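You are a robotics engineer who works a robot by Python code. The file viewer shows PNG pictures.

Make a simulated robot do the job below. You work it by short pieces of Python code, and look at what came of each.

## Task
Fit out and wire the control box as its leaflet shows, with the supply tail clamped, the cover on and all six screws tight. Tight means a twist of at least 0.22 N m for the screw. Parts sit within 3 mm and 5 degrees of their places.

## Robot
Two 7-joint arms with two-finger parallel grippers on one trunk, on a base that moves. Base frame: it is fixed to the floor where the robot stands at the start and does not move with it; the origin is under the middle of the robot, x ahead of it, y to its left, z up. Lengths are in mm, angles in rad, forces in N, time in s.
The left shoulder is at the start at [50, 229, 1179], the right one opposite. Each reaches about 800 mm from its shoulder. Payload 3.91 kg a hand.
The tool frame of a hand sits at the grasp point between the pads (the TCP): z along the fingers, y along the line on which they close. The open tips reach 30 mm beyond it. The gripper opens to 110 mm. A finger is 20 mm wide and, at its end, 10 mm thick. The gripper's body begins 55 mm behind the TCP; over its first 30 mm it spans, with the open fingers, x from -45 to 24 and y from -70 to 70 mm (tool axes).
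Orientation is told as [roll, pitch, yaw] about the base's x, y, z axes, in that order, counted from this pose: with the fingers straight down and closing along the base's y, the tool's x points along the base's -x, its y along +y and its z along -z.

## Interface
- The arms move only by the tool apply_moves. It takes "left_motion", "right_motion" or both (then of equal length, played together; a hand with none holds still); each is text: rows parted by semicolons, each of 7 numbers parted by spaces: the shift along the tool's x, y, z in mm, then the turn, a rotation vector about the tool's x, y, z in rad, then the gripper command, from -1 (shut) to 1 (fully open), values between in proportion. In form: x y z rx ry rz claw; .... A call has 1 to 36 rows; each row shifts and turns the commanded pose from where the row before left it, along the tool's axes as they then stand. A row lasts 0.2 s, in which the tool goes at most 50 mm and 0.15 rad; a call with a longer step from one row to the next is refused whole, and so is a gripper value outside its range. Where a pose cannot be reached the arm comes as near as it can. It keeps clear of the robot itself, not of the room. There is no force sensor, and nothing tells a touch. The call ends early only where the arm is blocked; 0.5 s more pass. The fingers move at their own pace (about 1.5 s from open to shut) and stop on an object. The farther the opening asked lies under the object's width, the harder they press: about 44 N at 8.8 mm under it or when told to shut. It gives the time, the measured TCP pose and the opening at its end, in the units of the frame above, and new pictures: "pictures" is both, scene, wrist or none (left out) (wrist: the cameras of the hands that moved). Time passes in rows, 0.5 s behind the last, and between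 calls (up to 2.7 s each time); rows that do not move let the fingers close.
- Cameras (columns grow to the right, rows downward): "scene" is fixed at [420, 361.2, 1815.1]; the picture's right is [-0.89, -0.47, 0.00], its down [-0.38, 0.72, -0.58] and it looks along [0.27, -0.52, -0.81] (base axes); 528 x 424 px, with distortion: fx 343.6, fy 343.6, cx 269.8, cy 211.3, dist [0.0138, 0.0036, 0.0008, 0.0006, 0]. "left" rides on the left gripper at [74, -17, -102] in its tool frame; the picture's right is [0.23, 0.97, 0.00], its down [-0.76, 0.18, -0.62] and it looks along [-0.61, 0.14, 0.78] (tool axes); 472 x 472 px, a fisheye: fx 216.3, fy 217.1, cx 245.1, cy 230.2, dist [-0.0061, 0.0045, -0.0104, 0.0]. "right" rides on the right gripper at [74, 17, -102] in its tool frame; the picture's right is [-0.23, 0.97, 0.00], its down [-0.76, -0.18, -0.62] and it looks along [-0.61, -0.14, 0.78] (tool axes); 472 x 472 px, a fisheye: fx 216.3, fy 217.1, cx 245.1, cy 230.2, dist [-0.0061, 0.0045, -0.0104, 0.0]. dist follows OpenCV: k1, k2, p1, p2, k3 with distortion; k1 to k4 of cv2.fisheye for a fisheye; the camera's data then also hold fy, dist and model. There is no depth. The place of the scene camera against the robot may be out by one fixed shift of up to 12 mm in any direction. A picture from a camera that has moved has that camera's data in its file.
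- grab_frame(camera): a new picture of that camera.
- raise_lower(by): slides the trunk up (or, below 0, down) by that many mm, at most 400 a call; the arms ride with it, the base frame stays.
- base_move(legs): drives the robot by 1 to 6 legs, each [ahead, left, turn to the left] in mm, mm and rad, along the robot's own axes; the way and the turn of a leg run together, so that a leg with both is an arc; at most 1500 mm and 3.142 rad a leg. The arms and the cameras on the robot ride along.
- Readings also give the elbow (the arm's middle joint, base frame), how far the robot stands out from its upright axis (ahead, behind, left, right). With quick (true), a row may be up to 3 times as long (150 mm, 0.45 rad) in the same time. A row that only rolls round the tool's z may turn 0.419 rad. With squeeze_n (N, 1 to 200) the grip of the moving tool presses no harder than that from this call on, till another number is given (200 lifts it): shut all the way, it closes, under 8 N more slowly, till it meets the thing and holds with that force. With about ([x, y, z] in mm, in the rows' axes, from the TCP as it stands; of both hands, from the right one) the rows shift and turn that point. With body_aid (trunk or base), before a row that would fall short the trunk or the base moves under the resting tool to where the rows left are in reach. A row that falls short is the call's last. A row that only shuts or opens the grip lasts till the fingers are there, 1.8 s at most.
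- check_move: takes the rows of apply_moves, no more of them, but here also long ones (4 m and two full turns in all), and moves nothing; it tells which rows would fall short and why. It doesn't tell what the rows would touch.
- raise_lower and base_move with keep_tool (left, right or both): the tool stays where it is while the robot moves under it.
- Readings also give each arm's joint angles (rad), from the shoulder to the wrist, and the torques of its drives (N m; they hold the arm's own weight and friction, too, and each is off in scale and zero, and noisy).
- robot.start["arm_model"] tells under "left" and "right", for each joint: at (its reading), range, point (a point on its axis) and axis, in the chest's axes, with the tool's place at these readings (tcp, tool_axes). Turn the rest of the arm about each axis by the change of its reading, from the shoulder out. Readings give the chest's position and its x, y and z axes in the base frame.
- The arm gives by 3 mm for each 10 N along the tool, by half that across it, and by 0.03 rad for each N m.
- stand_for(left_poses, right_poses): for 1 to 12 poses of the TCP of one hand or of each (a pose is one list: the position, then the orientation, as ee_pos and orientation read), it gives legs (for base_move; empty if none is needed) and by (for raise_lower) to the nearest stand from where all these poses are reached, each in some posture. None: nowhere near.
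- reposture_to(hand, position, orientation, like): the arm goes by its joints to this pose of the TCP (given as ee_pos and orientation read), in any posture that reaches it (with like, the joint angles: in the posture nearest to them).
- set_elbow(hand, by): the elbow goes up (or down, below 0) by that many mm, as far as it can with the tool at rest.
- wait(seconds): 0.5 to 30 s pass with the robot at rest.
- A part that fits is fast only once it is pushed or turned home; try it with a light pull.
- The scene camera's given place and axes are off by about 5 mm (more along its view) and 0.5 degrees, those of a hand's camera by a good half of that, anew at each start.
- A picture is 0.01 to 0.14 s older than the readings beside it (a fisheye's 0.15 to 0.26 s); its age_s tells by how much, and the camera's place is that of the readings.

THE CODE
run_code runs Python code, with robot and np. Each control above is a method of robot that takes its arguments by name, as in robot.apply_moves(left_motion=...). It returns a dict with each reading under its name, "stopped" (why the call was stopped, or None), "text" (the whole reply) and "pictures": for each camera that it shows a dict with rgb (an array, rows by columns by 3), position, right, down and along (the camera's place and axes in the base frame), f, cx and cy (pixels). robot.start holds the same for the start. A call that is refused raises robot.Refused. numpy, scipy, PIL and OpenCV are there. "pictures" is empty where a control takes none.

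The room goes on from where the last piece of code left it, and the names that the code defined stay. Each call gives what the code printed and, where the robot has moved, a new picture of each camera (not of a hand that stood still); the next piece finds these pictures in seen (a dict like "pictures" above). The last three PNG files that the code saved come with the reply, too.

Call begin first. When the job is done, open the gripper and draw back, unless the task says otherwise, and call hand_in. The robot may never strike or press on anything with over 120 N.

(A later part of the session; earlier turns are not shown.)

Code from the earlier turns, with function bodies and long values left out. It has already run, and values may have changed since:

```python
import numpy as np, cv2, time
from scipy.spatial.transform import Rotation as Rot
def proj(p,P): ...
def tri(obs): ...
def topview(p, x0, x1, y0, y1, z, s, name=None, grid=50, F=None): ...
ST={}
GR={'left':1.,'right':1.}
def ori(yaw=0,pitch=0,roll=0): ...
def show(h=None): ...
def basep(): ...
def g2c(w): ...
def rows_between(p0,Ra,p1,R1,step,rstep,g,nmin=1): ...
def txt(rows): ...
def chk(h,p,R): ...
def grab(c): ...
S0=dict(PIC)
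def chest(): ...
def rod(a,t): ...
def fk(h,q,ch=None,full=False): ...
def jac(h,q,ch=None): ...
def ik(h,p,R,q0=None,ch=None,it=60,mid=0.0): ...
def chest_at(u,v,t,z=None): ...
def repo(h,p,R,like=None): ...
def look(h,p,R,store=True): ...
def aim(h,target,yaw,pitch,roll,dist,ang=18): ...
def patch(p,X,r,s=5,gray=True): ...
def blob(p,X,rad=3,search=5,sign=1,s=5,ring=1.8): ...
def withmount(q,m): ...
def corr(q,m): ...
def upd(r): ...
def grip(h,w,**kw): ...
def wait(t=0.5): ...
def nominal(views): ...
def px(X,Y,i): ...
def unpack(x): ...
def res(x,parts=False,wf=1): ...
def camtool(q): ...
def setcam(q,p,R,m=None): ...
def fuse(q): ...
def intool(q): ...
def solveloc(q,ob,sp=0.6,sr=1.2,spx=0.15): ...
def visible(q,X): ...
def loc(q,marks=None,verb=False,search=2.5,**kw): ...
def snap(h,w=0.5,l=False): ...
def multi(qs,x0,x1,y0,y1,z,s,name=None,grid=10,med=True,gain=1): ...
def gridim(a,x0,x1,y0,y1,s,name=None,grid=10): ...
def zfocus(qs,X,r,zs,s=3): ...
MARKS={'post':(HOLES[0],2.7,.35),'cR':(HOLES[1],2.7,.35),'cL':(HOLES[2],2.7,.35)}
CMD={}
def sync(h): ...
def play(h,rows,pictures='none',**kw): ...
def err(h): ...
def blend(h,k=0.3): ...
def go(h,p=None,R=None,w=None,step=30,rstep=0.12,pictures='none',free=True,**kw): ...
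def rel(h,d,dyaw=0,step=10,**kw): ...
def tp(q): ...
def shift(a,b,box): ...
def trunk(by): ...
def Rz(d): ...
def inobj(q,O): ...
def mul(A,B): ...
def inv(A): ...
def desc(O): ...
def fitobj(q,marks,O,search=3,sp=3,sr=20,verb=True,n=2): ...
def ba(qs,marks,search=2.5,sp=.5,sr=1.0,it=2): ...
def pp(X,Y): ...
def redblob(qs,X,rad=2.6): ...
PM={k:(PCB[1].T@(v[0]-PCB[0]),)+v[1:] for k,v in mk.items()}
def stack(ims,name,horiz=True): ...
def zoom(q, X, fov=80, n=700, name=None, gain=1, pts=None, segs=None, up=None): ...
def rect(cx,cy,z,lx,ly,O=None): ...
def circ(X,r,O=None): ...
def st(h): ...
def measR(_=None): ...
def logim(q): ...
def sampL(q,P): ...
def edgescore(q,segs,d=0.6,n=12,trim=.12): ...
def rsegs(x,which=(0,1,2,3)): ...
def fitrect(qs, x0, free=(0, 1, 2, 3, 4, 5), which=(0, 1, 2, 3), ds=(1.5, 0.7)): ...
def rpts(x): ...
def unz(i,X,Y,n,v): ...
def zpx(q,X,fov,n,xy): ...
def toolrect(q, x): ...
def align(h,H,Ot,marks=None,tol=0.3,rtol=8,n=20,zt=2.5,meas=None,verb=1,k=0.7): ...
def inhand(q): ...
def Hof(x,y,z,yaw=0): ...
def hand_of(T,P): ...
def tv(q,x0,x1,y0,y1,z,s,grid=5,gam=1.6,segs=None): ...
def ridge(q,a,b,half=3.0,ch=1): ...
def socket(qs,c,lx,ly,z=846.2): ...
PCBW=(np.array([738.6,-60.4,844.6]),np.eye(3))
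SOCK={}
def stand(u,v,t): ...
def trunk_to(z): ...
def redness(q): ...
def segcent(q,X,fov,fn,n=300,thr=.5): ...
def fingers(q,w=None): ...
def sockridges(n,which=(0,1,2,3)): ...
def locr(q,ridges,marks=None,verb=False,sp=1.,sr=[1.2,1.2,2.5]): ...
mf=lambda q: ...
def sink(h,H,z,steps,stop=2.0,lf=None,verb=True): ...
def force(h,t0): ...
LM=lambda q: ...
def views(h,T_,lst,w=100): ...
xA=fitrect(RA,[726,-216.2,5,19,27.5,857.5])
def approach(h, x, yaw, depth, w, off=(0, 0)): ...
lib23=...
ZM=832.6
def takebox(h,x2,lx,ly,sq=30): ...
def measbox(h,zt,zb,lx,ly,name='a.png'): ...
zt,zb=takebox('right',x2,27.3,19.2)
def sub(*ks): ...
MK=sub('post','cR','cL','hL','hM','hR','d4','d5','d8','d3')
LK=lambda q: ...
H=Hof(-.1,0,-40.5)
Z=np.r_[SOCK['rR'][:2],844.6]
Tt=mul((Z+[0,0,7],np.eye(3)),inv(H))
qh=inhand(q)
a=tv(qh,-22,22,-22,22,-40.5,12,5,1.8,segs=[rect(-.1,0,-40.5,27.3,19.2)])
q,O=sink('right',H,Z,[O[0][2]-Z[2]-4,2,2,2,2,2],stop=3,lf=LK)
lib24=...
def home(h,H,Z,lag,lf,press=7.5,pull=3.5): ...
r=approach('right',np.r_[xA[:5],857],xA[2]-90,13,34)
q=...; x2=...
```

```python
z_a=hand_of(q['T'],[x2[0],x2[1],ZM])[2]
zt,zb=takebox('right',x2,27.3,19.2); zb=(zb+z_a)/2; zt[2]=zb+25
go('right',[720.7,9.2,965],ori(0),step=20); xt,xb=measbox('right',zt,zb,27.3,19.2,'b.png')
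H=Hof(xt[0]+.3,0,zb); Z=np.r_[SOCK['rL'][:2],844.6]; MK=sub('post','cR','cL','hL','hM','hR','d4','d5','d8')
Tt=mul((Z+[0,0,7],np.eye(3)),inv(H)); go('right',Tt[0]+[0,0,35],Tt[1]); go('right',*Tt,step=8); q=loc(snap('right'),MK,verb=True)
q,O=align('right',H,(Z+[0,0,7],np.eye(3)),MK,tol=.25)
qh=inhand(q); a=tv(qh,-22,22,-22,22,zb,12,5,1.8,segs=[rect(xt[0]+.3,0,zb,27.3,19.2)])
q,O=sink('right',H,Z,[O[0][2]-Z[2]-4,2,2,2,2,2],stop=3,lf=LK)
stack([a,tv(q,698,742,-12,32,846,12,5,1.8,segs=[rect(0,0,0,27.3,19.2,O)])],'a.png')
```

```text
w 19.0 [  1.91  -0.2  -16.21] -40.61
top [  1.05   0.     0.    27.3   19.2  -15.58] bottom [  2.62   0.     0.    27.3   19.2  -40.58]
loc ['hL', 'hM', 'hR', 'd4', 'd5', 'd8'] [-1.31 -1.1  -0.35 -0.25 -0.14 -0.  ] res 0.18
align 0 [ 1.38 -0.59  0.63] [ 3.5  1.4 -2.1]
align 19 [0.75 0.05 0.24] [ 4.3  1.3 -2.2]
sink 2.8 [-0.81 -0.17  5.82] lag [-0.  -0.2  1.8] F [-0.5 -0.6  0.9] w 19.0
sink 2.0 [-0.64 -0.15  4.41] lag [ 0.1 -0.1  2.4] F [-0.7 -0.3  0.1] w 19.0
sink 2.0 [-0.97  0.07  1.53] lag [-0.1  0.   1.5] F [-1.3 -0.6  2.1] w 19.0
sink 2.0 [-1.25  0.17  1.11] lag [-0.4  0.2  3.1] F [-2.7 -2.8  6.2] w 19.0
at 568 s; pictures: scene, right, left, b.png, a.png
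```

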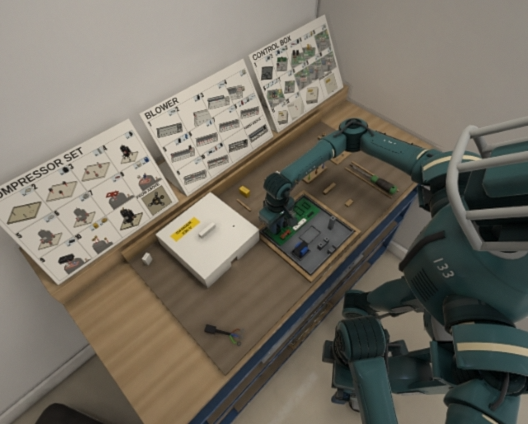

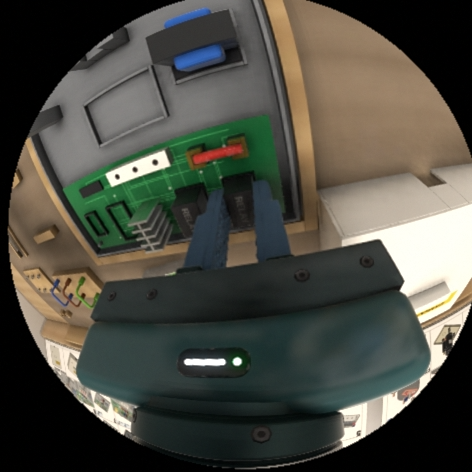

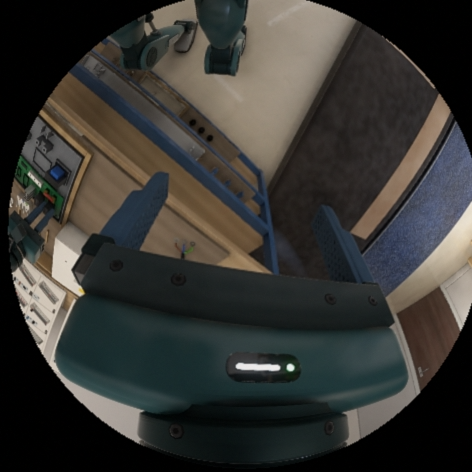

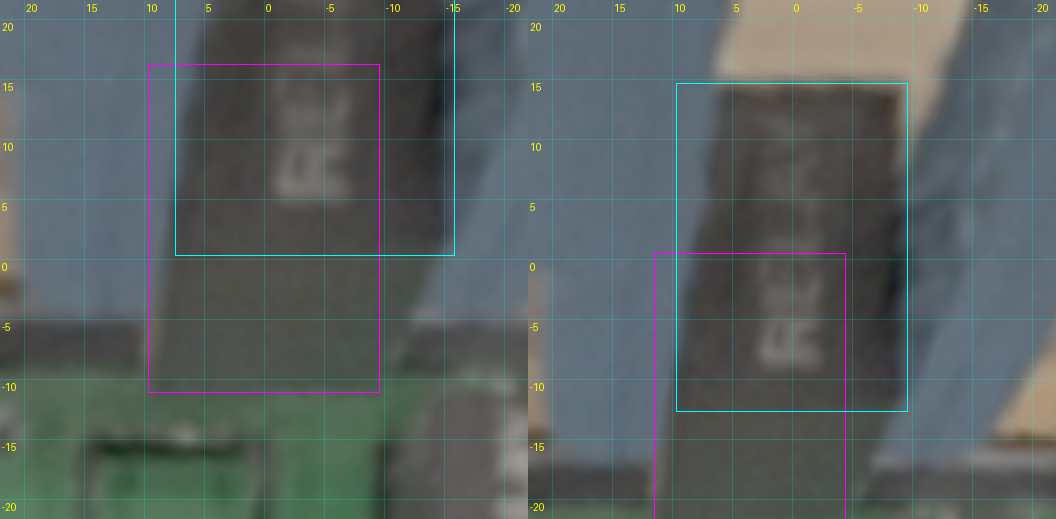

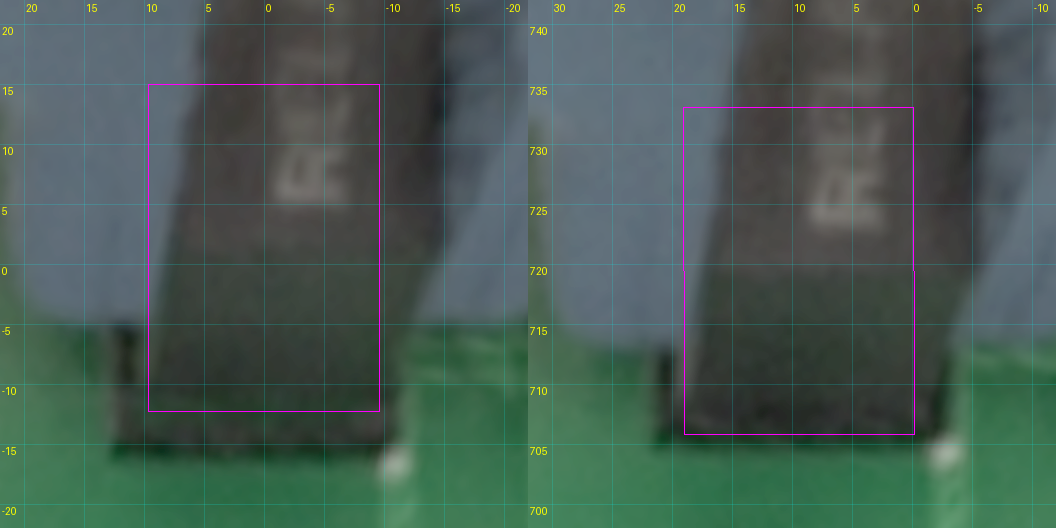

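```python
d=home('right',H,Z,2.5,LK)
grip('right',25); rel('right',[0,0,55],step=8); go('right',[770,-25,950],ori(0),w=100); q1=LK(snap('right')); go('right',[730,-20,950],ori(-90)); q2=LK(snap('right'))
go('right',[690,-10,950],ori(-150)); q3=LK(snap('right'))
for v_ in(9.2,-28.5): print(fitrect([q1,q2,q3],[720.7,v_,0,27.3,19.2,869.2]))
stack([tv(x,695,745,-50,30,869,6,10) for x in(q1,q2,q3)],'a.png')
go('right',[840,-50,960],ori(-90))
YV=views('right',[918,-33,860],[(-100,-8,195,25),(-20,-12,200,20),(-60,-25,210,30)],w=70)
stack([tv(x,890,945,-60,-5,862,7,10) for x in YV],'b.png')
```

```text
sink 5.0 [-1.27  0.19  1.07] lag [-0. -0.  5.] F [-2.5 -1.3  9. ] w 19.0
sink -6.5 [-1.27  0.19  1.23] lag [-0.   0.  -6.3] F [  5.4   4.1 -13.1] w 19.0
sink -4.5 [-1.33  0.26  1.51] lag [ -0.2   0.1 -10.6] F [  5.5   4.9 -18. ] w 19.0
rose against the box by 0.44
[720.086   9.66    0.273  28.725  22.084 865.2  ]
[720.016 -27.967  -0.014  28.259  22.066 864.782]
skip -100 [922. -17. 933.] right hand would fall short: row 4 (row 4: the arm is stretched; short by 5.0 mm and 0.017 rad; no clear posture reaches
at 588 s; pictures: scene, right, a.png, b.png
```

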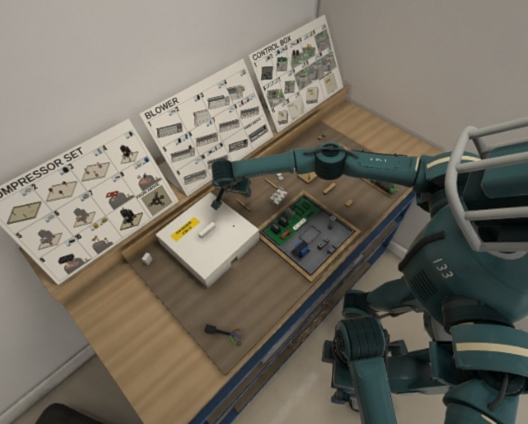

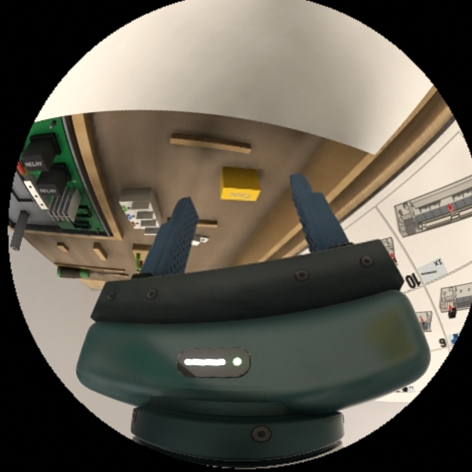

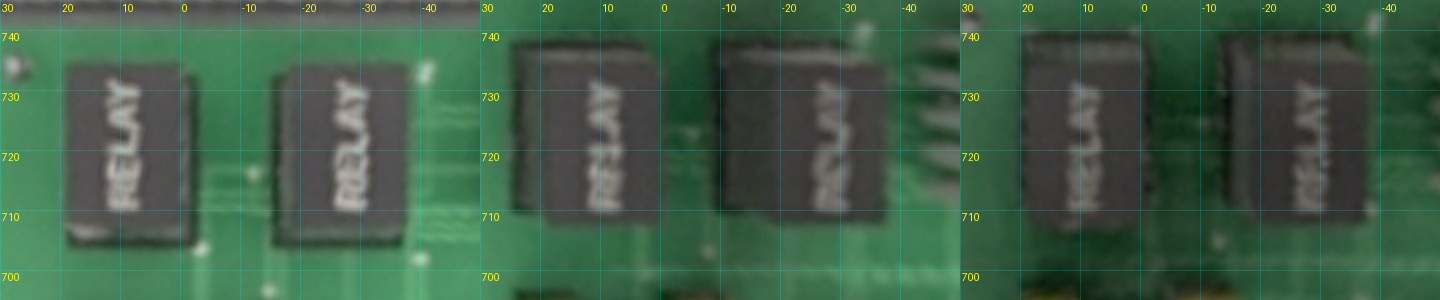

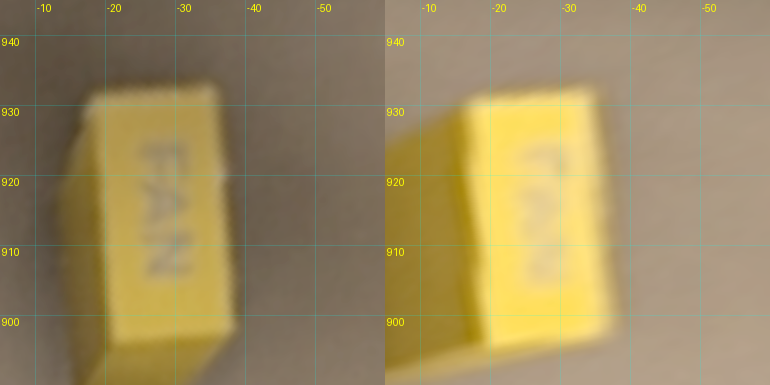

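```python
xY=fitrect(YV,[914.3,-27.8,4.5,35.3,17,861]); print(xY,ST['chest position'])
go('right',[880,-40,950],ori(0,-8),w=32); trunk_to(1125); go('right',[900,-30,935],ori(4,0))
r=approach('right',xY,xY[2],14,32); show('right')
if r: q,x2,sc=r; zoom(q,[x2[0],x2[1],x2[5]],70,500,'b.png',1.3,segs=[rpts(x2),rpts(np.r_[x2[:5],ZM])],up=-q['T'][1][:,0])
```

```text
[914.904 -28.759   4.545  35.911  18.176 860.532] [165.8, -168.2, 1145.1]
seen [-0.56  1.06 -0.06] [1.05 0.74 0.43 0.61]
at grasp [  1.35  -2.4  -16.26] [0.84 1.36 0.4  0.36]
right [914.2 -27.6 876.7] rpy [-0.1 -0.1  4.3] w 31.6 q [ 1.43  0.48 -1.48  0.64 -1.66  1.49 -2.46] el [ 684. -218. 1094.]
at 597 s; pictures: scene, right, left, b.png
```

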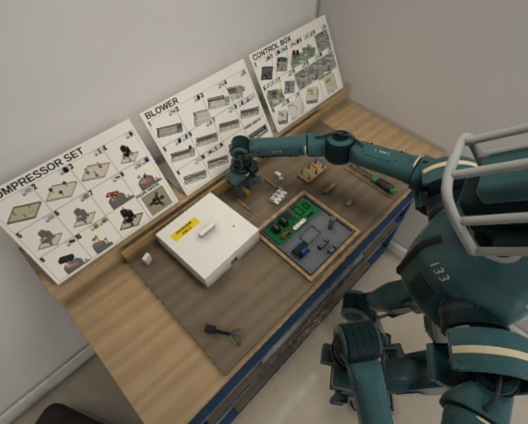

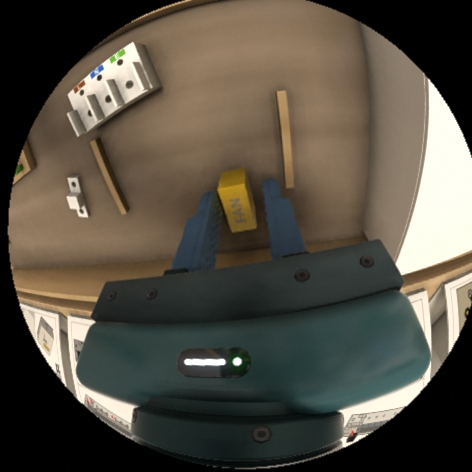

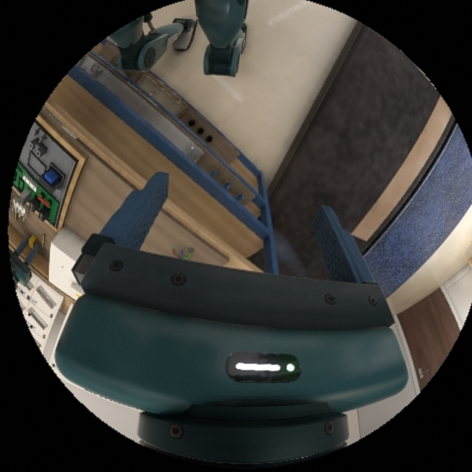

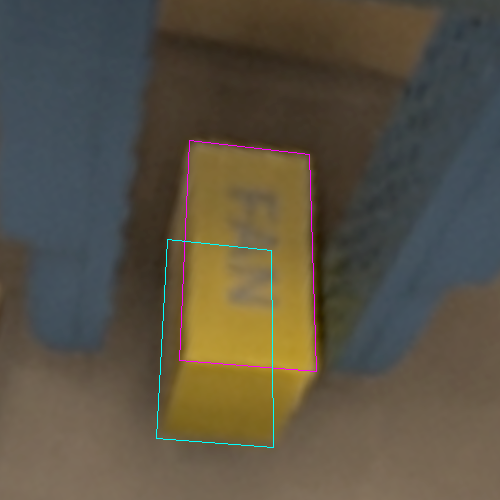

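```python
ZM=831.9
rel('right',[0,-2,0]); q=snap('right'); z_a=hand_of(q['T'],[x2[0],x2[1],ZM])[2]
w=grip('right',0,squeeze_n=30); q=snap('right'); zb=(hand_of(q['T'],[x2[0],x2[1],ZM])[2]+z_a)/2; zt=hand_of(q['T'],[x2[0],x2[1],x2[5]]); print(w,zt,zb)
rel('right',[-3,0,15],step=6); rel('right',[-35,-10,70],step=15); go('right',[720.7,-102.3,965],ori(0),step=20); trunk(30); rel('right',[0,0,-30])
xt,xb=measbox('right',zt,zb,35.2,17.3,'b.png')
```

```text
16.8 [  2.535  -1.398 -15.966] -44.59606057622511
top [  1.3    0.     0.    35.2   17.3  -15.97] bottom [  1.48   0.     0.    35.2   17.3  -44.6 ]
at 606 s; pictures: scene, right, left, b.png
```

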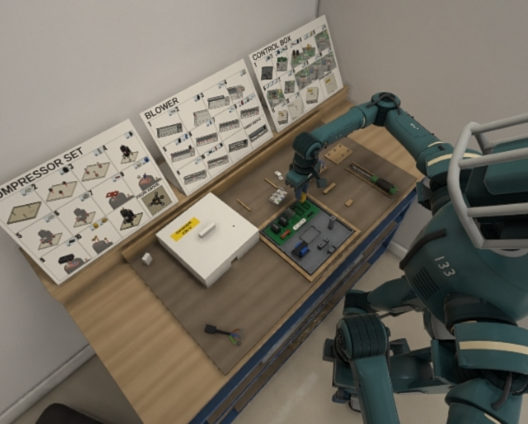

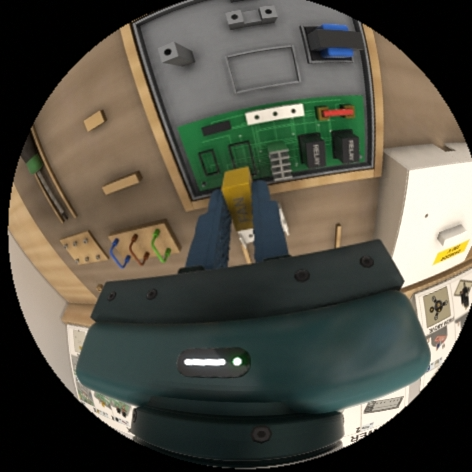

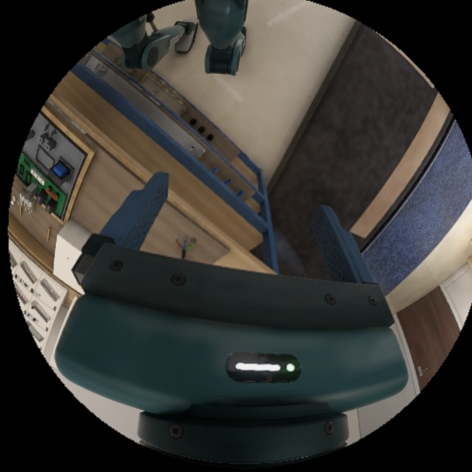

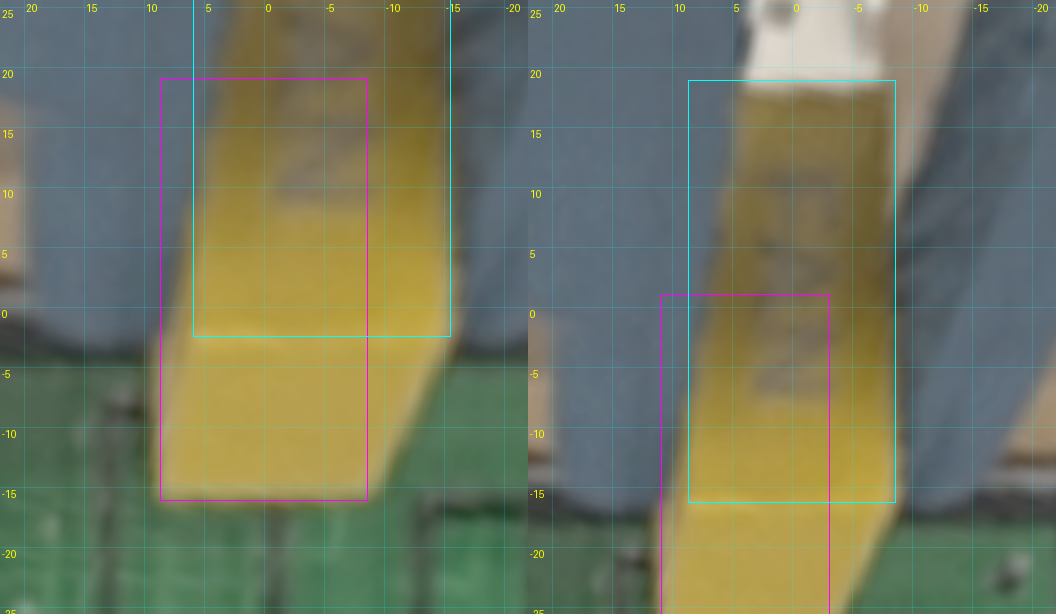

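```python
H=Hof(1.3,.15,zb); Z=np.r_[SOCK['Y'][:2],844.6]; MK=sub('post','cR','cL','hL','hM','hR','d4','d5','d8')
Tt=mul((Z+[0,0,7],np.eye(3)),inv(H)); go('right',Tt[0]+[0,0,35],Tt[1]); go('right',*Tt,step=8); q=loc(snap('right'),MK,verb=True)
q,O=align('right',H,(Z+[0,0,7],np.eye(3)),MK,tol=.3,verb=2)
q,O=sink('right',H,Z,[O[0][2]-Z[2]-4,2,2,2,2,2],stop=3,lf=LK)
tv(q,696,742,-124,-80,846,12,5,1.5,segs=[rect(0,0,0,35.2,17.3,O)]).save('a.png')
```

```text
loc ['post', 'hL', 'hM', 'hR', 'd4', 'd5', 'd8'] [-0.76 -0.78  0.88  0.55  0.26  1.18] res 0.15
align 0 [ 2.51  0.66 -0.47] [-1.5  2.1 -6.1]
align 1 [0.51 0.08 0.29] [-0.9  2.3  5.1]
align 2 [-0.15 -0.61 -0.73] [-1.   2.1  4.8]
align 3 [-0.1  -0.65 -0.65] [-1.   2.1  4.6]
align 4 [0.68 0.07 0.38] [-0.3  2.8  4.3]
align 5 [-0.92  0.13  0.47] [0.  1.9 4.4]
align 6 [-0.45  1.12 -0.39] [-0.   1.1  3.4]
align 7 [ 0.32  0.37 -0.25] [-0.3  2.4  3.8]
sink 3.3 [-0.22 -0.32  6.94] lag [0.1 0.1 3. ] F [-0.1 -0.4  0.7] w 16.8
sink 2.0 [-0.18 -0.57  2.98] lag [ 0.1 -0.2  1. ] F [ 0.2  0.8 -1. ] w 16.8
sink 2.0 [-0.21 -0.33  1.89] lag [0.1 0.1 1.9] F [ 0.3  0.4 -0.9] w 16.8
sink 2.0 [-0.32  0.07 -0.65] lag [0.  0.4 1.4] F [-1.2 -0.5  4.3] w 16.8
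sink 2.0 [-0.31  0.09 -0.63] lag [0.  0.5 3.4] F [-1.1 -2.   6.7] w 16.8
at 620 s; pictures: scene, right, left, a.png
```

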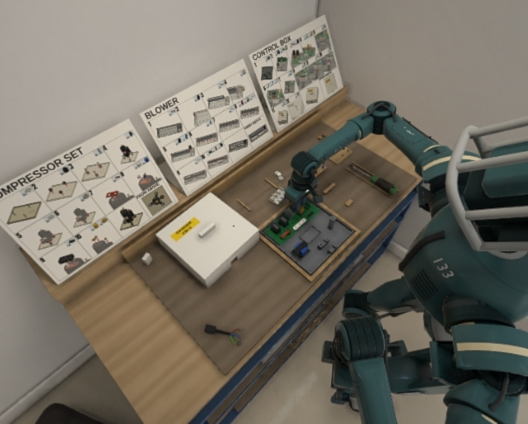

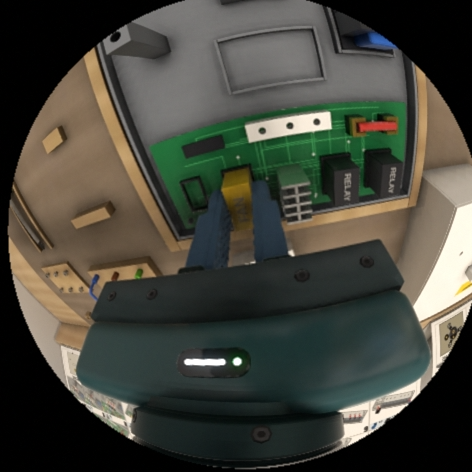

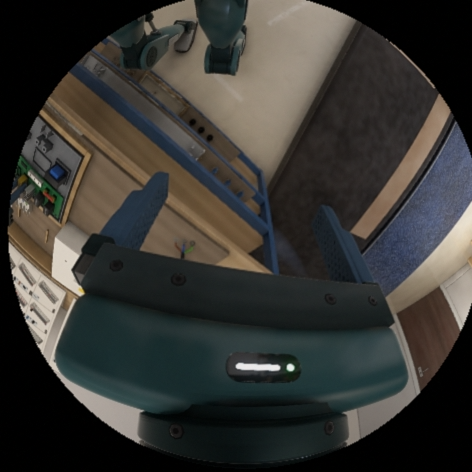

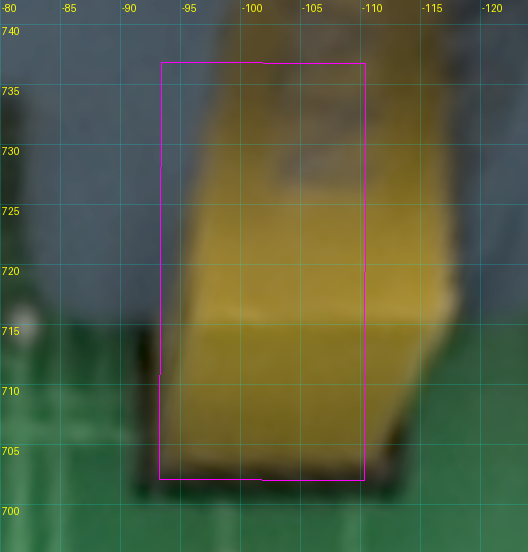

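```python
d=home('right',H,Z,2.7,LK)
grip('right',23); rel('right',[0,0,55],step=8); go('right',[660,-120,1040],ori(30),w=100); trunk_to(1175)
def parkpose(h):
    b=basep(); s_=1 if h=='left' else -1; R=Rz(np.degrees(b[2]))
    return np.array([b[0],b[1],0])+R@np.array([380,s_*250,ST['chest position'][2]-130]),R@ori(0)
go('right',*parkpose('right')); go('left',*parkpose('left'))
stand(200,-115,0); stand(205,130,-0.6); show()
print(ik('left',np.array([930,380,880.]),ori(20)))
```

```text
sink 4.8 [-0.32  0.1  -0.58] lag [-0.   0.   4.9] F [-0.  -2.   9.4] w 16.8
sink -6.5 [-0.32  0.09 -0.51] lag [ 0.  -0.  -6.4] F [  1.4   3.  -12.4] w 16.8
sink -4.5 [-0.38  0.04 -0.33] lag [  0.    0.  -10.7] F [  1.6   4.3 -19.5] w 16.8
rose against the box by 0.25
NOTE right off by [-4.  -1.6 -1.2 -0.2 -3.6 -1.4]
base [ 198.058 -113.499    0.008] [427.0, 295.0, 556.0, 561.0]
base [210.401 128.288  -0.608] [426.0, 295.0, 557.0, 560.0]
left [ 658.5  119.4 1039.6] rpy [  0.1   0.1 -34.9] w 109.8 q [ 1.48  1.06 -1.26  2.11 -1.49  1.79 -2.09] el [ 664.  411. 1165.]
right [ 371.8 -288.4 1039.2] rpy [ -0.1  -0.2 -34.9] w 100.2 q [ 1.57  1.1  -1.37  2.13 -1.47  1.74 -2.1 ] el [  93. -394. 1175.]
(array([ 1.222,  1.172, -1.387,  0.871, -1.584,  1.379, -2.5  ]), 0.0016363902926614772)
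at 637 s; pictures: scene, right, left
```

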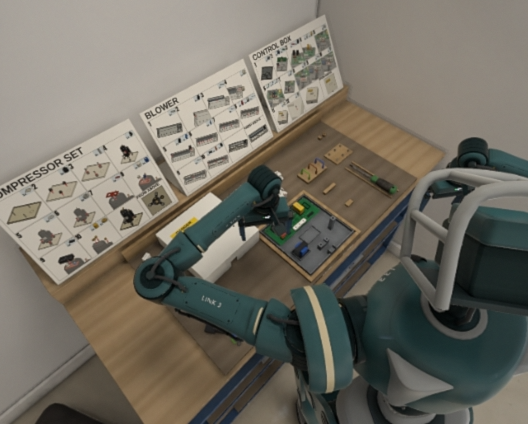

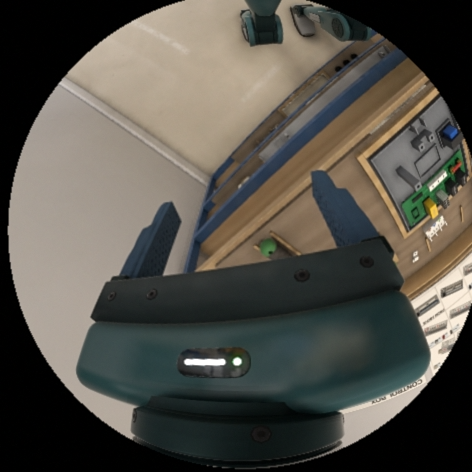

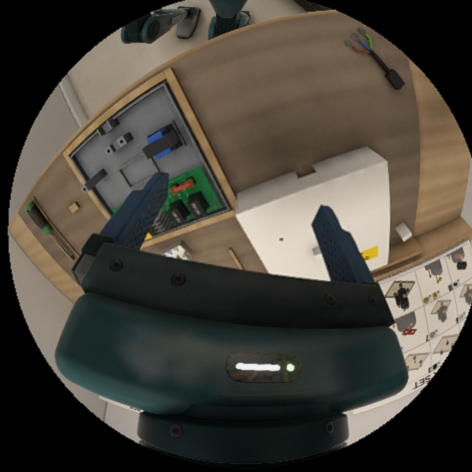

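```python
go('left',[800,330,990],ori(0),w=70)
WV=views('left',[930,375,860],[(0,-12,215,20),(60,-12,215,20),(110,-5,215,25)],w=70); show('left')
stack([tv(x,900,960,345,405,862,7,10,1.2) for x in WV],'b.png')
```

```text
left [941.4 354.3 950.7] rpy [ -0.2  -5.  110. ] w 70.1 q [ 1.31  1.09 -1.22  0.85 -1.81  1.63 -0.88] el [ 657.  418. 1141.]
at 646 s; pictures: scene, left, b.png
```

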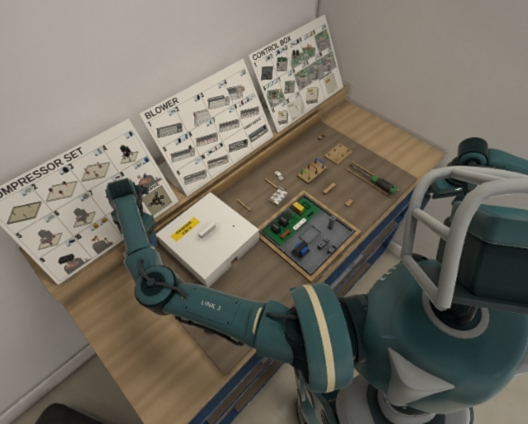

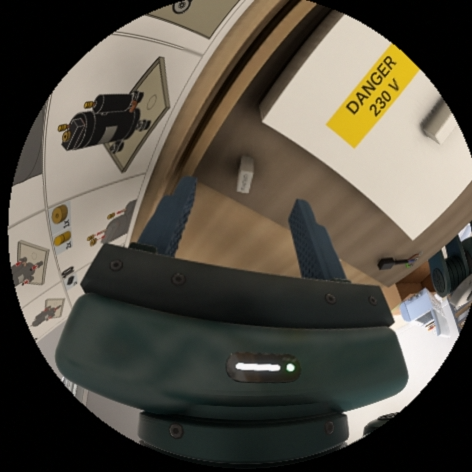

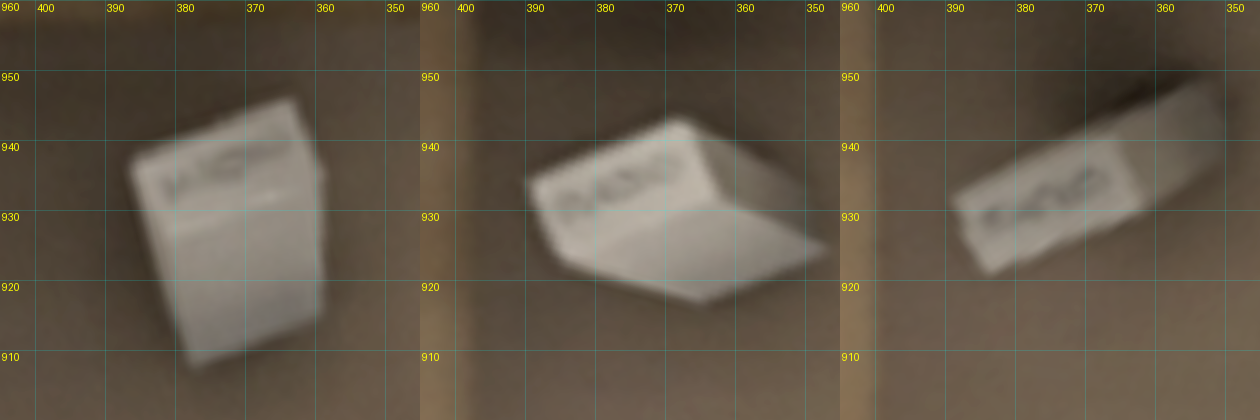

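```python
def wp(i,X_,Y_): return (WV[i],proj(WV[i],[960-Y_/7,405-(X_-420*i)/7,862])[0])
Pc=np.array([tri([wp(i,*c[i]) for i in range(3)])[0] for c in([(130,162),(527,180),(951,200)],[(295,98),(681,118),(1120,132)],[(326,175),(720,198),(1145,208)],[(165,237),(562,260),(988,275)])]); print(Pc)
c=Pc.mean(0); xW=fitrect(WV,[c[0],c[1],113,23.3,11.3,c[2]]); print(xW)
r=approach('left',xW,xW[2],16,28); show('left')
if r: q,x2,sc=r; zoom(q,[x2[0],x2[1],x2[5]],70,500,'b.png',1.3,segs=[rpts(x2),rpts(np.r_[x2[:5],ZM])],up=-q['T'][1][:,0])
```

```text
[[932.945 385.695 867.77 ]
 [941.823 363.192 867.731]
 [931.203 358.976 867.317]
 [922.309 380.828 867.669]]
[932.217 372.845 111.738  24.88   12.649 866.766]
seen [-0.52 -0.45 -0.36] [0.22 0.5  0.3  0.5 ]
at grasp [ -0.82   1.62 -15.25] [0.14 0.32 0.25 0.38]
left [932.5 373.2 882.5] rpy [ -0.2   0.2 111.6] w 28.7 q [ 1.12  1.14 -1.2   0.86 -1.68  1.42 -0.9 ] el [ 642.  440. 1118.]
at 651 s; pictures: scene, left, b.png
```

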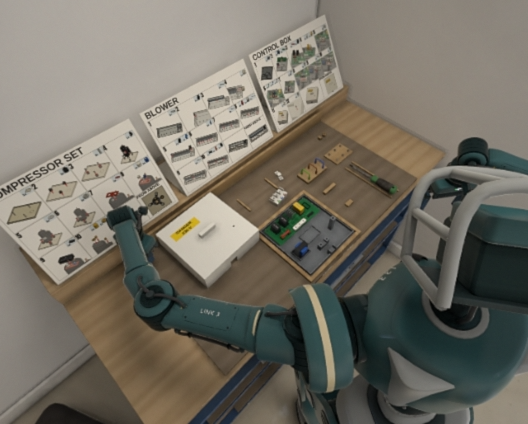

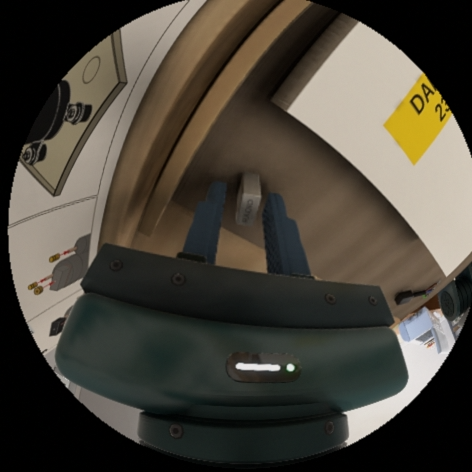

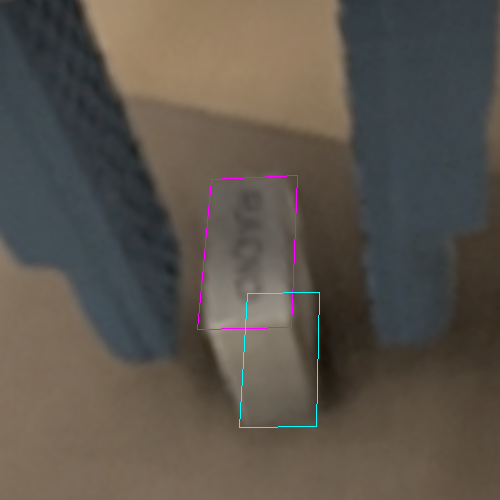

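```python
z_a=hand_of(q['T'],[x2[0],x2[1],ZM])[2]; rel('left',Rz(111.6)@[0,1.2,0]); q=snap('left'); z_b=hand_of(q['T'],[x2[0],x2[1],ZM])[2]
w=grip('left',0,squeeze_n=25); q=snap('left'); zb=(hand_of(q['T'],[x2[0],x2[1],ZM])[2]+z_a+z_b)/3; zt=hand_of(q['T'],[x2[0],x2[1],867.6]); print(w,zt,zb,z_a,z_b)
rel('left',[0,0,15],step=6); rel('left',[-30,0,100],step=15); go('left',[780,150,1010],ori(50),step=25); go('left',[714.7,-138,975],ori(0),step=25); show('left')
xt,xb=measbox('left',zt,zb,23.3,11.3,'b.png')
```

```text
10.8 [ -1.033   0.851 -12.34 ] -48.74829069196566 -50.11383273207274 -48.09139587853686
left [ 714.7 -135.1  974.3] rpy [ 0.1  0.1 -0. ] w 10.8 q [ 1.43  0.22 -1.34  1.07 -1.78  1.68 -1.71] el [ 654.  159. 1135.]
top [ -0.88   0.     0.    23.3   11.3  -12.34] bottom [ -0.84   0.     0.    23.3   11.3  -48.75]
at 663 s; pictures: scene, left, b.png
```

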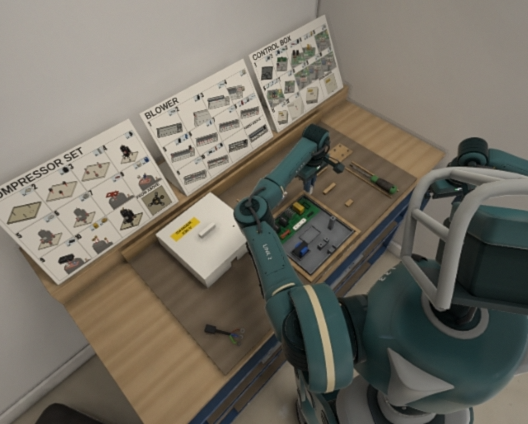

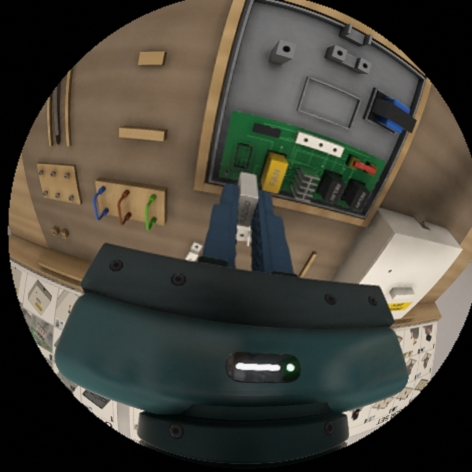

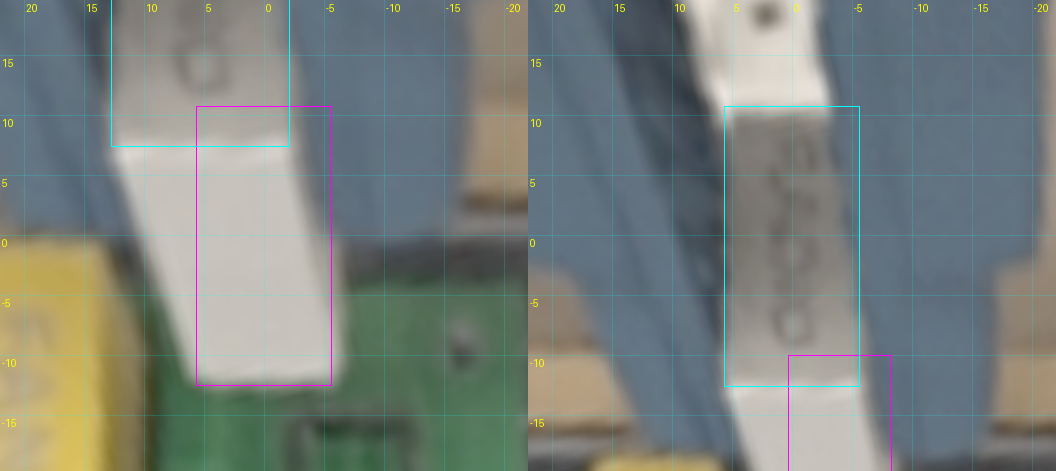

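```python
H=Hof(-.85,-.05,zb); Z=np.r_[SOCK['W'][:2],844.6]; MK=sub('post','cR','cL','hL','hM','hR','d4','d5','d8')
Tt=mul((Z+[0,0,7],np.eye(3)),inv(H)); go('left',Tt[0]+[0,0,35],Tt[1]); go('left',*Tt,step=8); q=loc(snap('left'),MK,verb=True)
q,O=align('left',H,(Z+[0,0,7],np.eye(3)),MK,tol=.3,verb=1)
q,O=sink('left',H,Z,[O[0][2]-Z[2]-4,2,2,2,2,2],stop=3.5,lf=LK)
tv(q,696,735,-158,-118,846,12,5,1.5,segs=[rect(0,0,0,23.3,11.3,O)]).save('a.png')
```

```text
loc ['post', 'hL', 'hM', 'hR', 'd4', 'd5', 'd8'] [-0.53 -0.   -0.66  2.03 -0.37  2.93] res 0.17
align 0 [ 0.64  1.8  -1.21] [ 0.2 -2.3 -3.4]
align 2 [-0.08 -0.28 -1.25] [ 0.2 -1.3 -3.3]
sink 4.3 [-0.37  0.48  3.61] lag [-0.4  0.2 -0.4] F [-0.2  0.5  0.7] w 10.8
sink 2.0 [-0.29  0.61  1.87] lag [-0.4  0.3 -0.1] F [-0.2  0.6  0.7] w 10.8
sink 2.0 [-0.32  0.42  0.24] lag [-0.3  0.2  0.2] F [0.1 0.  0.6] w 10.8
sink 2.0 [-0.17  0.02 -0.83] lag [-0.2 -0.2  1.1] F [-0.1  0.4  2.5] w 10.8
sink 2.0 [-0.19  0.01 -0.86] lag [-0.2 -0.3  3.1] F [-0.1  0.6  4.9] w 10.8
sink 2.0 [-0.17  0.   -0.84] lag [-0.2 -0.2  5.1] F [-0.1  1.3  9. ] w 10.8
at 672 s; pictures: scene, right, left, a.png
```

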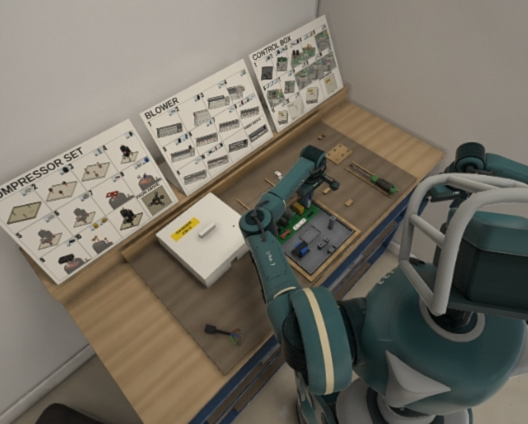

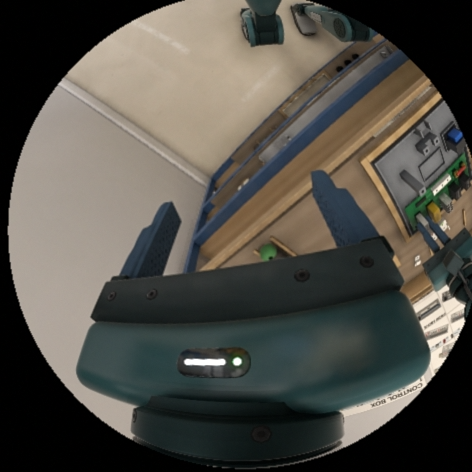

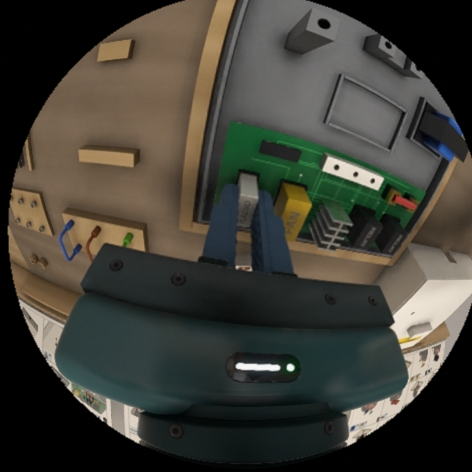

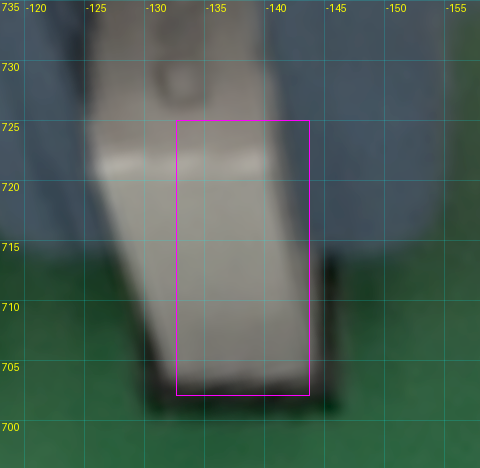

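```python
d=home('left',H,Z,4.5,LK)
grip('left',17); rel('left',[0,0,60],step=8); go('left',[620,120,1000],ori(0),w=100)
TLV=views('left',[590,345,840],[(0,0,190,5),(0,-20,200,25),(90,0,195,22),(180,0,195,20),(250,0,195,22)]); show('left')
tv(TLV[0],525,665,290,410,836,7,10,1.6).save('a.png'); stack([zoom(x,[590,345,840],150,440,None,1.7) for x in TLV[1:]],'b.png')
```

```text
sink 3.0 [-0.16 -0.02 -0.8 ] lag [-0.  0.  3.] F [0.  1.2 4.9] w 10.8
sink -6.5 [-0.16 -0.03 -0.79] lag [ 0.  -0.1 -6.5] F [  0.3  -2.5 -10.3] w 10.8
sink -4.5 [-0.77 -0.51  0.36] lag [-0.5 -0.3 -9.9] F [  0.5  -3.4 -16.7] w 10.8
rose against the box by 1.15
skip 0 [555. 343. 912.] left hand would fall short: row 2, 3, 4 (row 2: joint 4 at its end (1 is at the shoulder); short by 12.0 mm and 0.052 ra
skip 180 [581. 343. 921.] left hand would fall short: row 1, 2, 3, 4 (row 1: joint 4 at its end (1 is at the shoulder); short by 3.0 mm and 0.07 r
left [591.1 341.2 918.7] rpy [  -0.2    0.  -109.7] w 99.6 q [ 1.27  2.02 -1.64  2.51 -1.77  1.27  2.35] el [ 452.  594. 1202.]
at 693 s; pictures: scene, left, a.png, b.png
```

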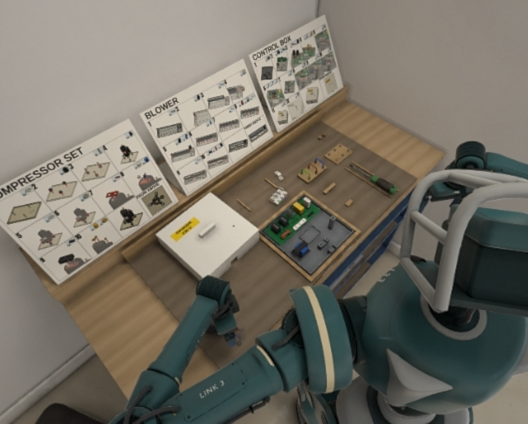

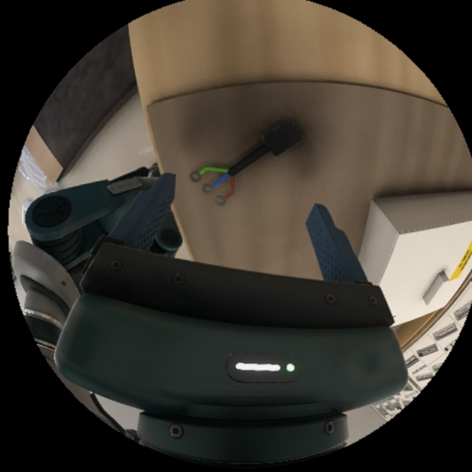

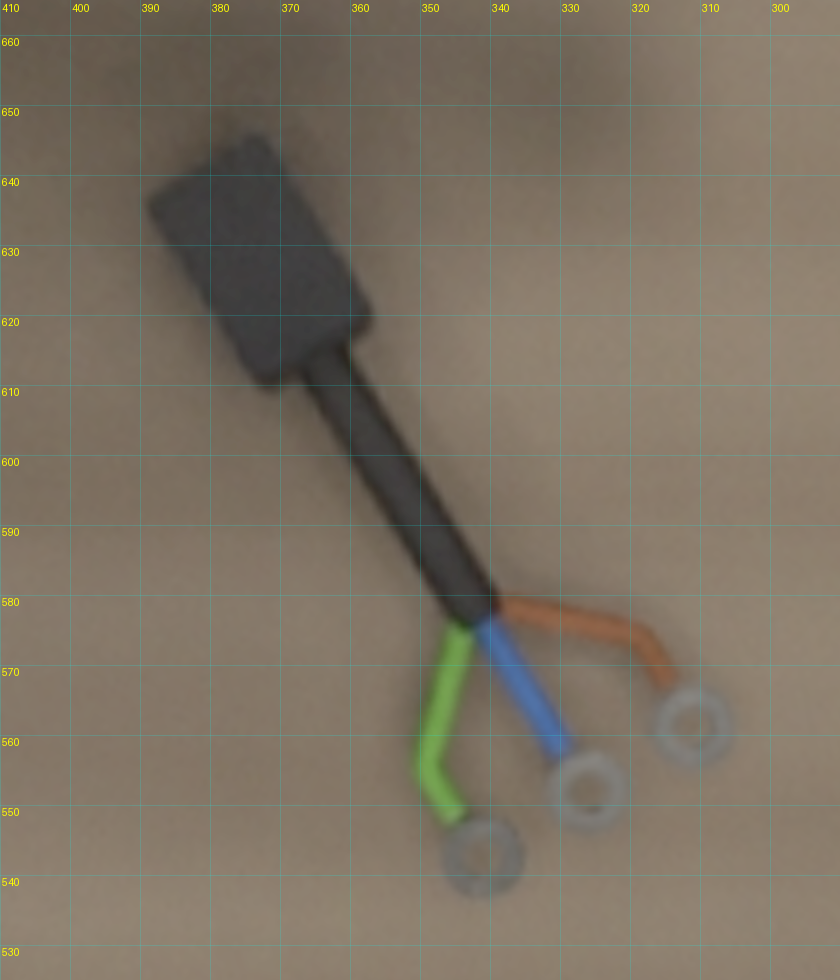

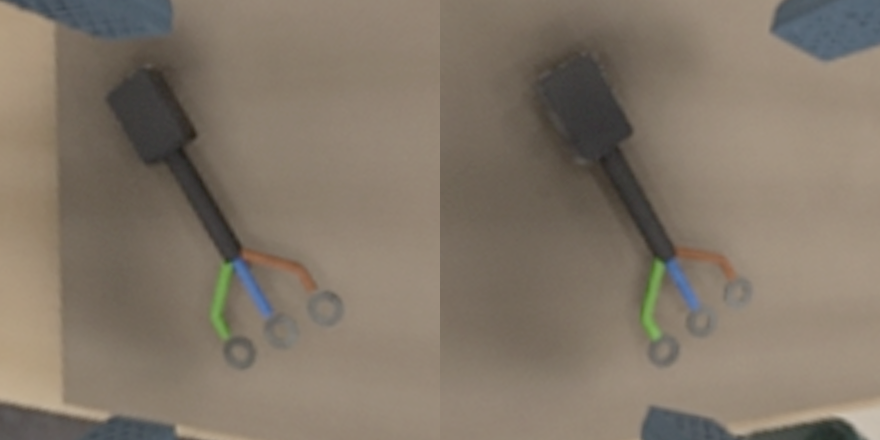

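```python
lib25=r'''
def markpx(q,MK):
    out={}
    for k,(X,rad,thr) in MK.items():
        if not visible(q,X): continue
        P,uv,sc=blob(q,X,rad,3,np.sign(thr))
        if sc>abs(thr) and np.linalg.norm(P-X)<2.7: out[k]=uv
    return out
def pulltest(h,MK,press,pull=4):
    # hand is pressing by 'press' mm; returns pixel motion of the box marks
    qa=loc(snap(h),MK,sp=1.2); t0=np.array(ST[h+'_joint torques']); a=markpx(qa,MK)
    trunk(press-1); trunk(1+pull); qb=snap(h); b=markpx(setcam(qb,*qa['T']),MK)
    d=np.array([b[k]-a[k] for k in a if k in b]); exp=np.array([proj(setcam(qa,qa['T'][0]+[0,0,1],qa['T'][1]),MK[k][0])[0]-proj(qa,MK[k][0])[0] for k in a if k in b])
    rise=float((d*exp).sum()/(exp*exp).sum())
    print('pull: hand rose %.1f; against the box %.2f; F'%(qb['T'][0][2]-fuse(qa)['T'][0][2],rise),force(h,t0).round(1),'px',np.abs(d).max().round(2))
    trunk(-(pull+2)); return rise
def home(h,H,Z,lag,MK,press=7.5,pull=4):
    q,O=sink(h,H,Z,[max(press-lag,.6)],stop=99,lf=lambda q:loc(q,MK,sp=1.2,sr=[1.2,1.2,2.5])); return pulltest(h,MK,press,pull)
'''
exec(lib25); open('lib.py','a').write(lib25)
go('left',[600,200,980],ori(140)); go('left',[680,0,990],ori(30)); go('left',[715,-138,930],ori(0),w=20); grip('left',20)
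Tt=mul((Z+[0,0,0],np.eye(3)),inv(H)); q,O=align('left',H,(Z+[0,0,36],np.eye(3)),MK,tol=.6); trunk(-(O[0][2]-Z[2])); print(grip('left',0,squeeze_n=25))
q,O=sink('left',H,Z,[3,3],stop=9,lf=LK); pulltest('left',MK,6,4.5)
grip('left',17); rel('left',[0,0,60],step=8)
```

```text
NOTE left off by [  -7.9  133.4  -58.9   -0.7    3.4 1811.9]
NOTE left off by [  88.1  460.3  -58.5   -1.5    6.  1811.6]
NOTE left off by [ 177.3  661.9  -61.    10.2    3.7 1810.2]
align: no marks
Traceback (most recent call last):
  File "code75", line 22, in <module>
    Tt=mul((Z+[0,0,0],np.eye(3)),inv(H)); q,O=align('left',H,(Z+[0,0,36],np.eye(3)),MK,tol=.6); trunk(-(O[0][2]-Z[2])); print(grip('left',0,squeeze_n=25))
                                                                                                        ~^^^
TypeError: 'NoneType' object is not subscriptable
at 701 s; pictures: scene, left
```

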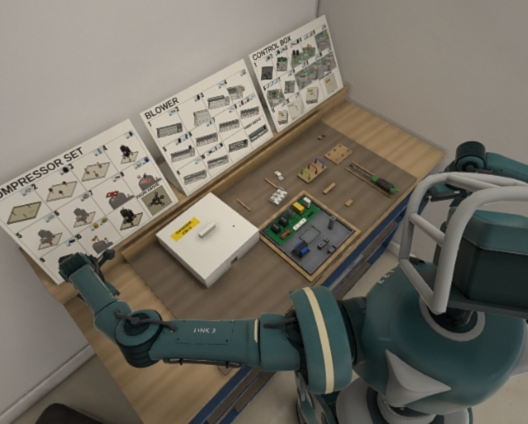

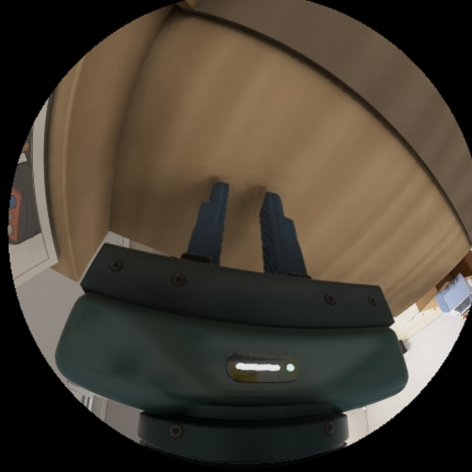

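```python
lib26=r'''
class Halt(Exception): pass
def play(h,rows,pictures='none',**kw):
    for i in range(0,len(rows),36):
        last=i+36>=len(rows)
        a={h+'_motion':txt(rows[i:i+36])}; a.update(kw)
        if last and pictures!='none': a['pictures']=pictures
        r=upd(robot.apply_moves(**a))
        p,R=CMD[h]
        for w in rows[i:i+36]: p=p+R@np.array(w[:3]); R=R@Rot.from_rotvec(w[3:6]).as_matrix()
        CMD[h]=(p,R); e=err(h)
        if r.get('stopped') or 'short' in r['text'] or np.abs(e[:3]).max()>15 or np.abs(e[3:]).max()>80:
            print(r['text'][-500:]); sync(h); raise Halt('move did not finish '+str(e.round(1)))
    return r
def go(h,p=None,R=None,w=None,step=30,rstep=0.12,pictures='none',free=True,**kw):
    p0,Ra=CMD[h]
    p=p0 if p is None else np.array(p,float)
    if R is None: R=Ra
    if w is not None: GR[h]=g2c(w)
    if np.linalg.norm(p-p0)>25 or np.linalg.norm(Rot.from_matrix(Ra.T@R).as_rotvec())>.2:
        t=robot.check_move(**{h+'_motion':txt(rows_between(p0,Ra,p,R,60,0.3,GR[h],4))})['text']
        if not t.startswith('every'): raise Halt(t)
    r=play(h,rows_between(p0,Ra,p,R,step,rstep,GR[h]),pictures,**kw)
    e=err(h)
    if free:
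        if np.abs(e[:3]).max()>5 or np.abs(e[3:]).max()>20: print('NOTE',h,'off by',e.round(1))
        else: blend(h,0.3)
    return r
'''
exec(lib26); open('lib.py','a').write(lib26)
show('left'); sync('left'); rel('left',[-20,0,100],step=15); go('left',[740,380,990],ori(60),w=100); go('left',[700,330,980],ori(0)); show('left')
q=snap('left'); sc=grab('scene')
stack([topview(S0['scene'],480,1100,200,700,834,1.2,None,50),topview(sc,480,1100,200,700,834,1.2,None,50)],'b.png'); tv(q,525,665,290,410,836,4,10,1.6).save('a.png')
```

```text
left [892.4 523.8 869.2] rpy [  0.5  -0.1 103.5] w 19.5 q [ 1.18  1.4  -1.5   0.8  -1.4   1.31 -1.35] el [ 603.  498. 1138.]
left [700.7 331.  982.5] rpy [ 0.  -0.5  0. ] w 100.1 q [ 1.31  1.78 -1.31  2.15 -1.53  1.54 -2.16] el [ 518.  568. 1176.]
at 707 s; pictures: scene, left, b.png, a.png
```

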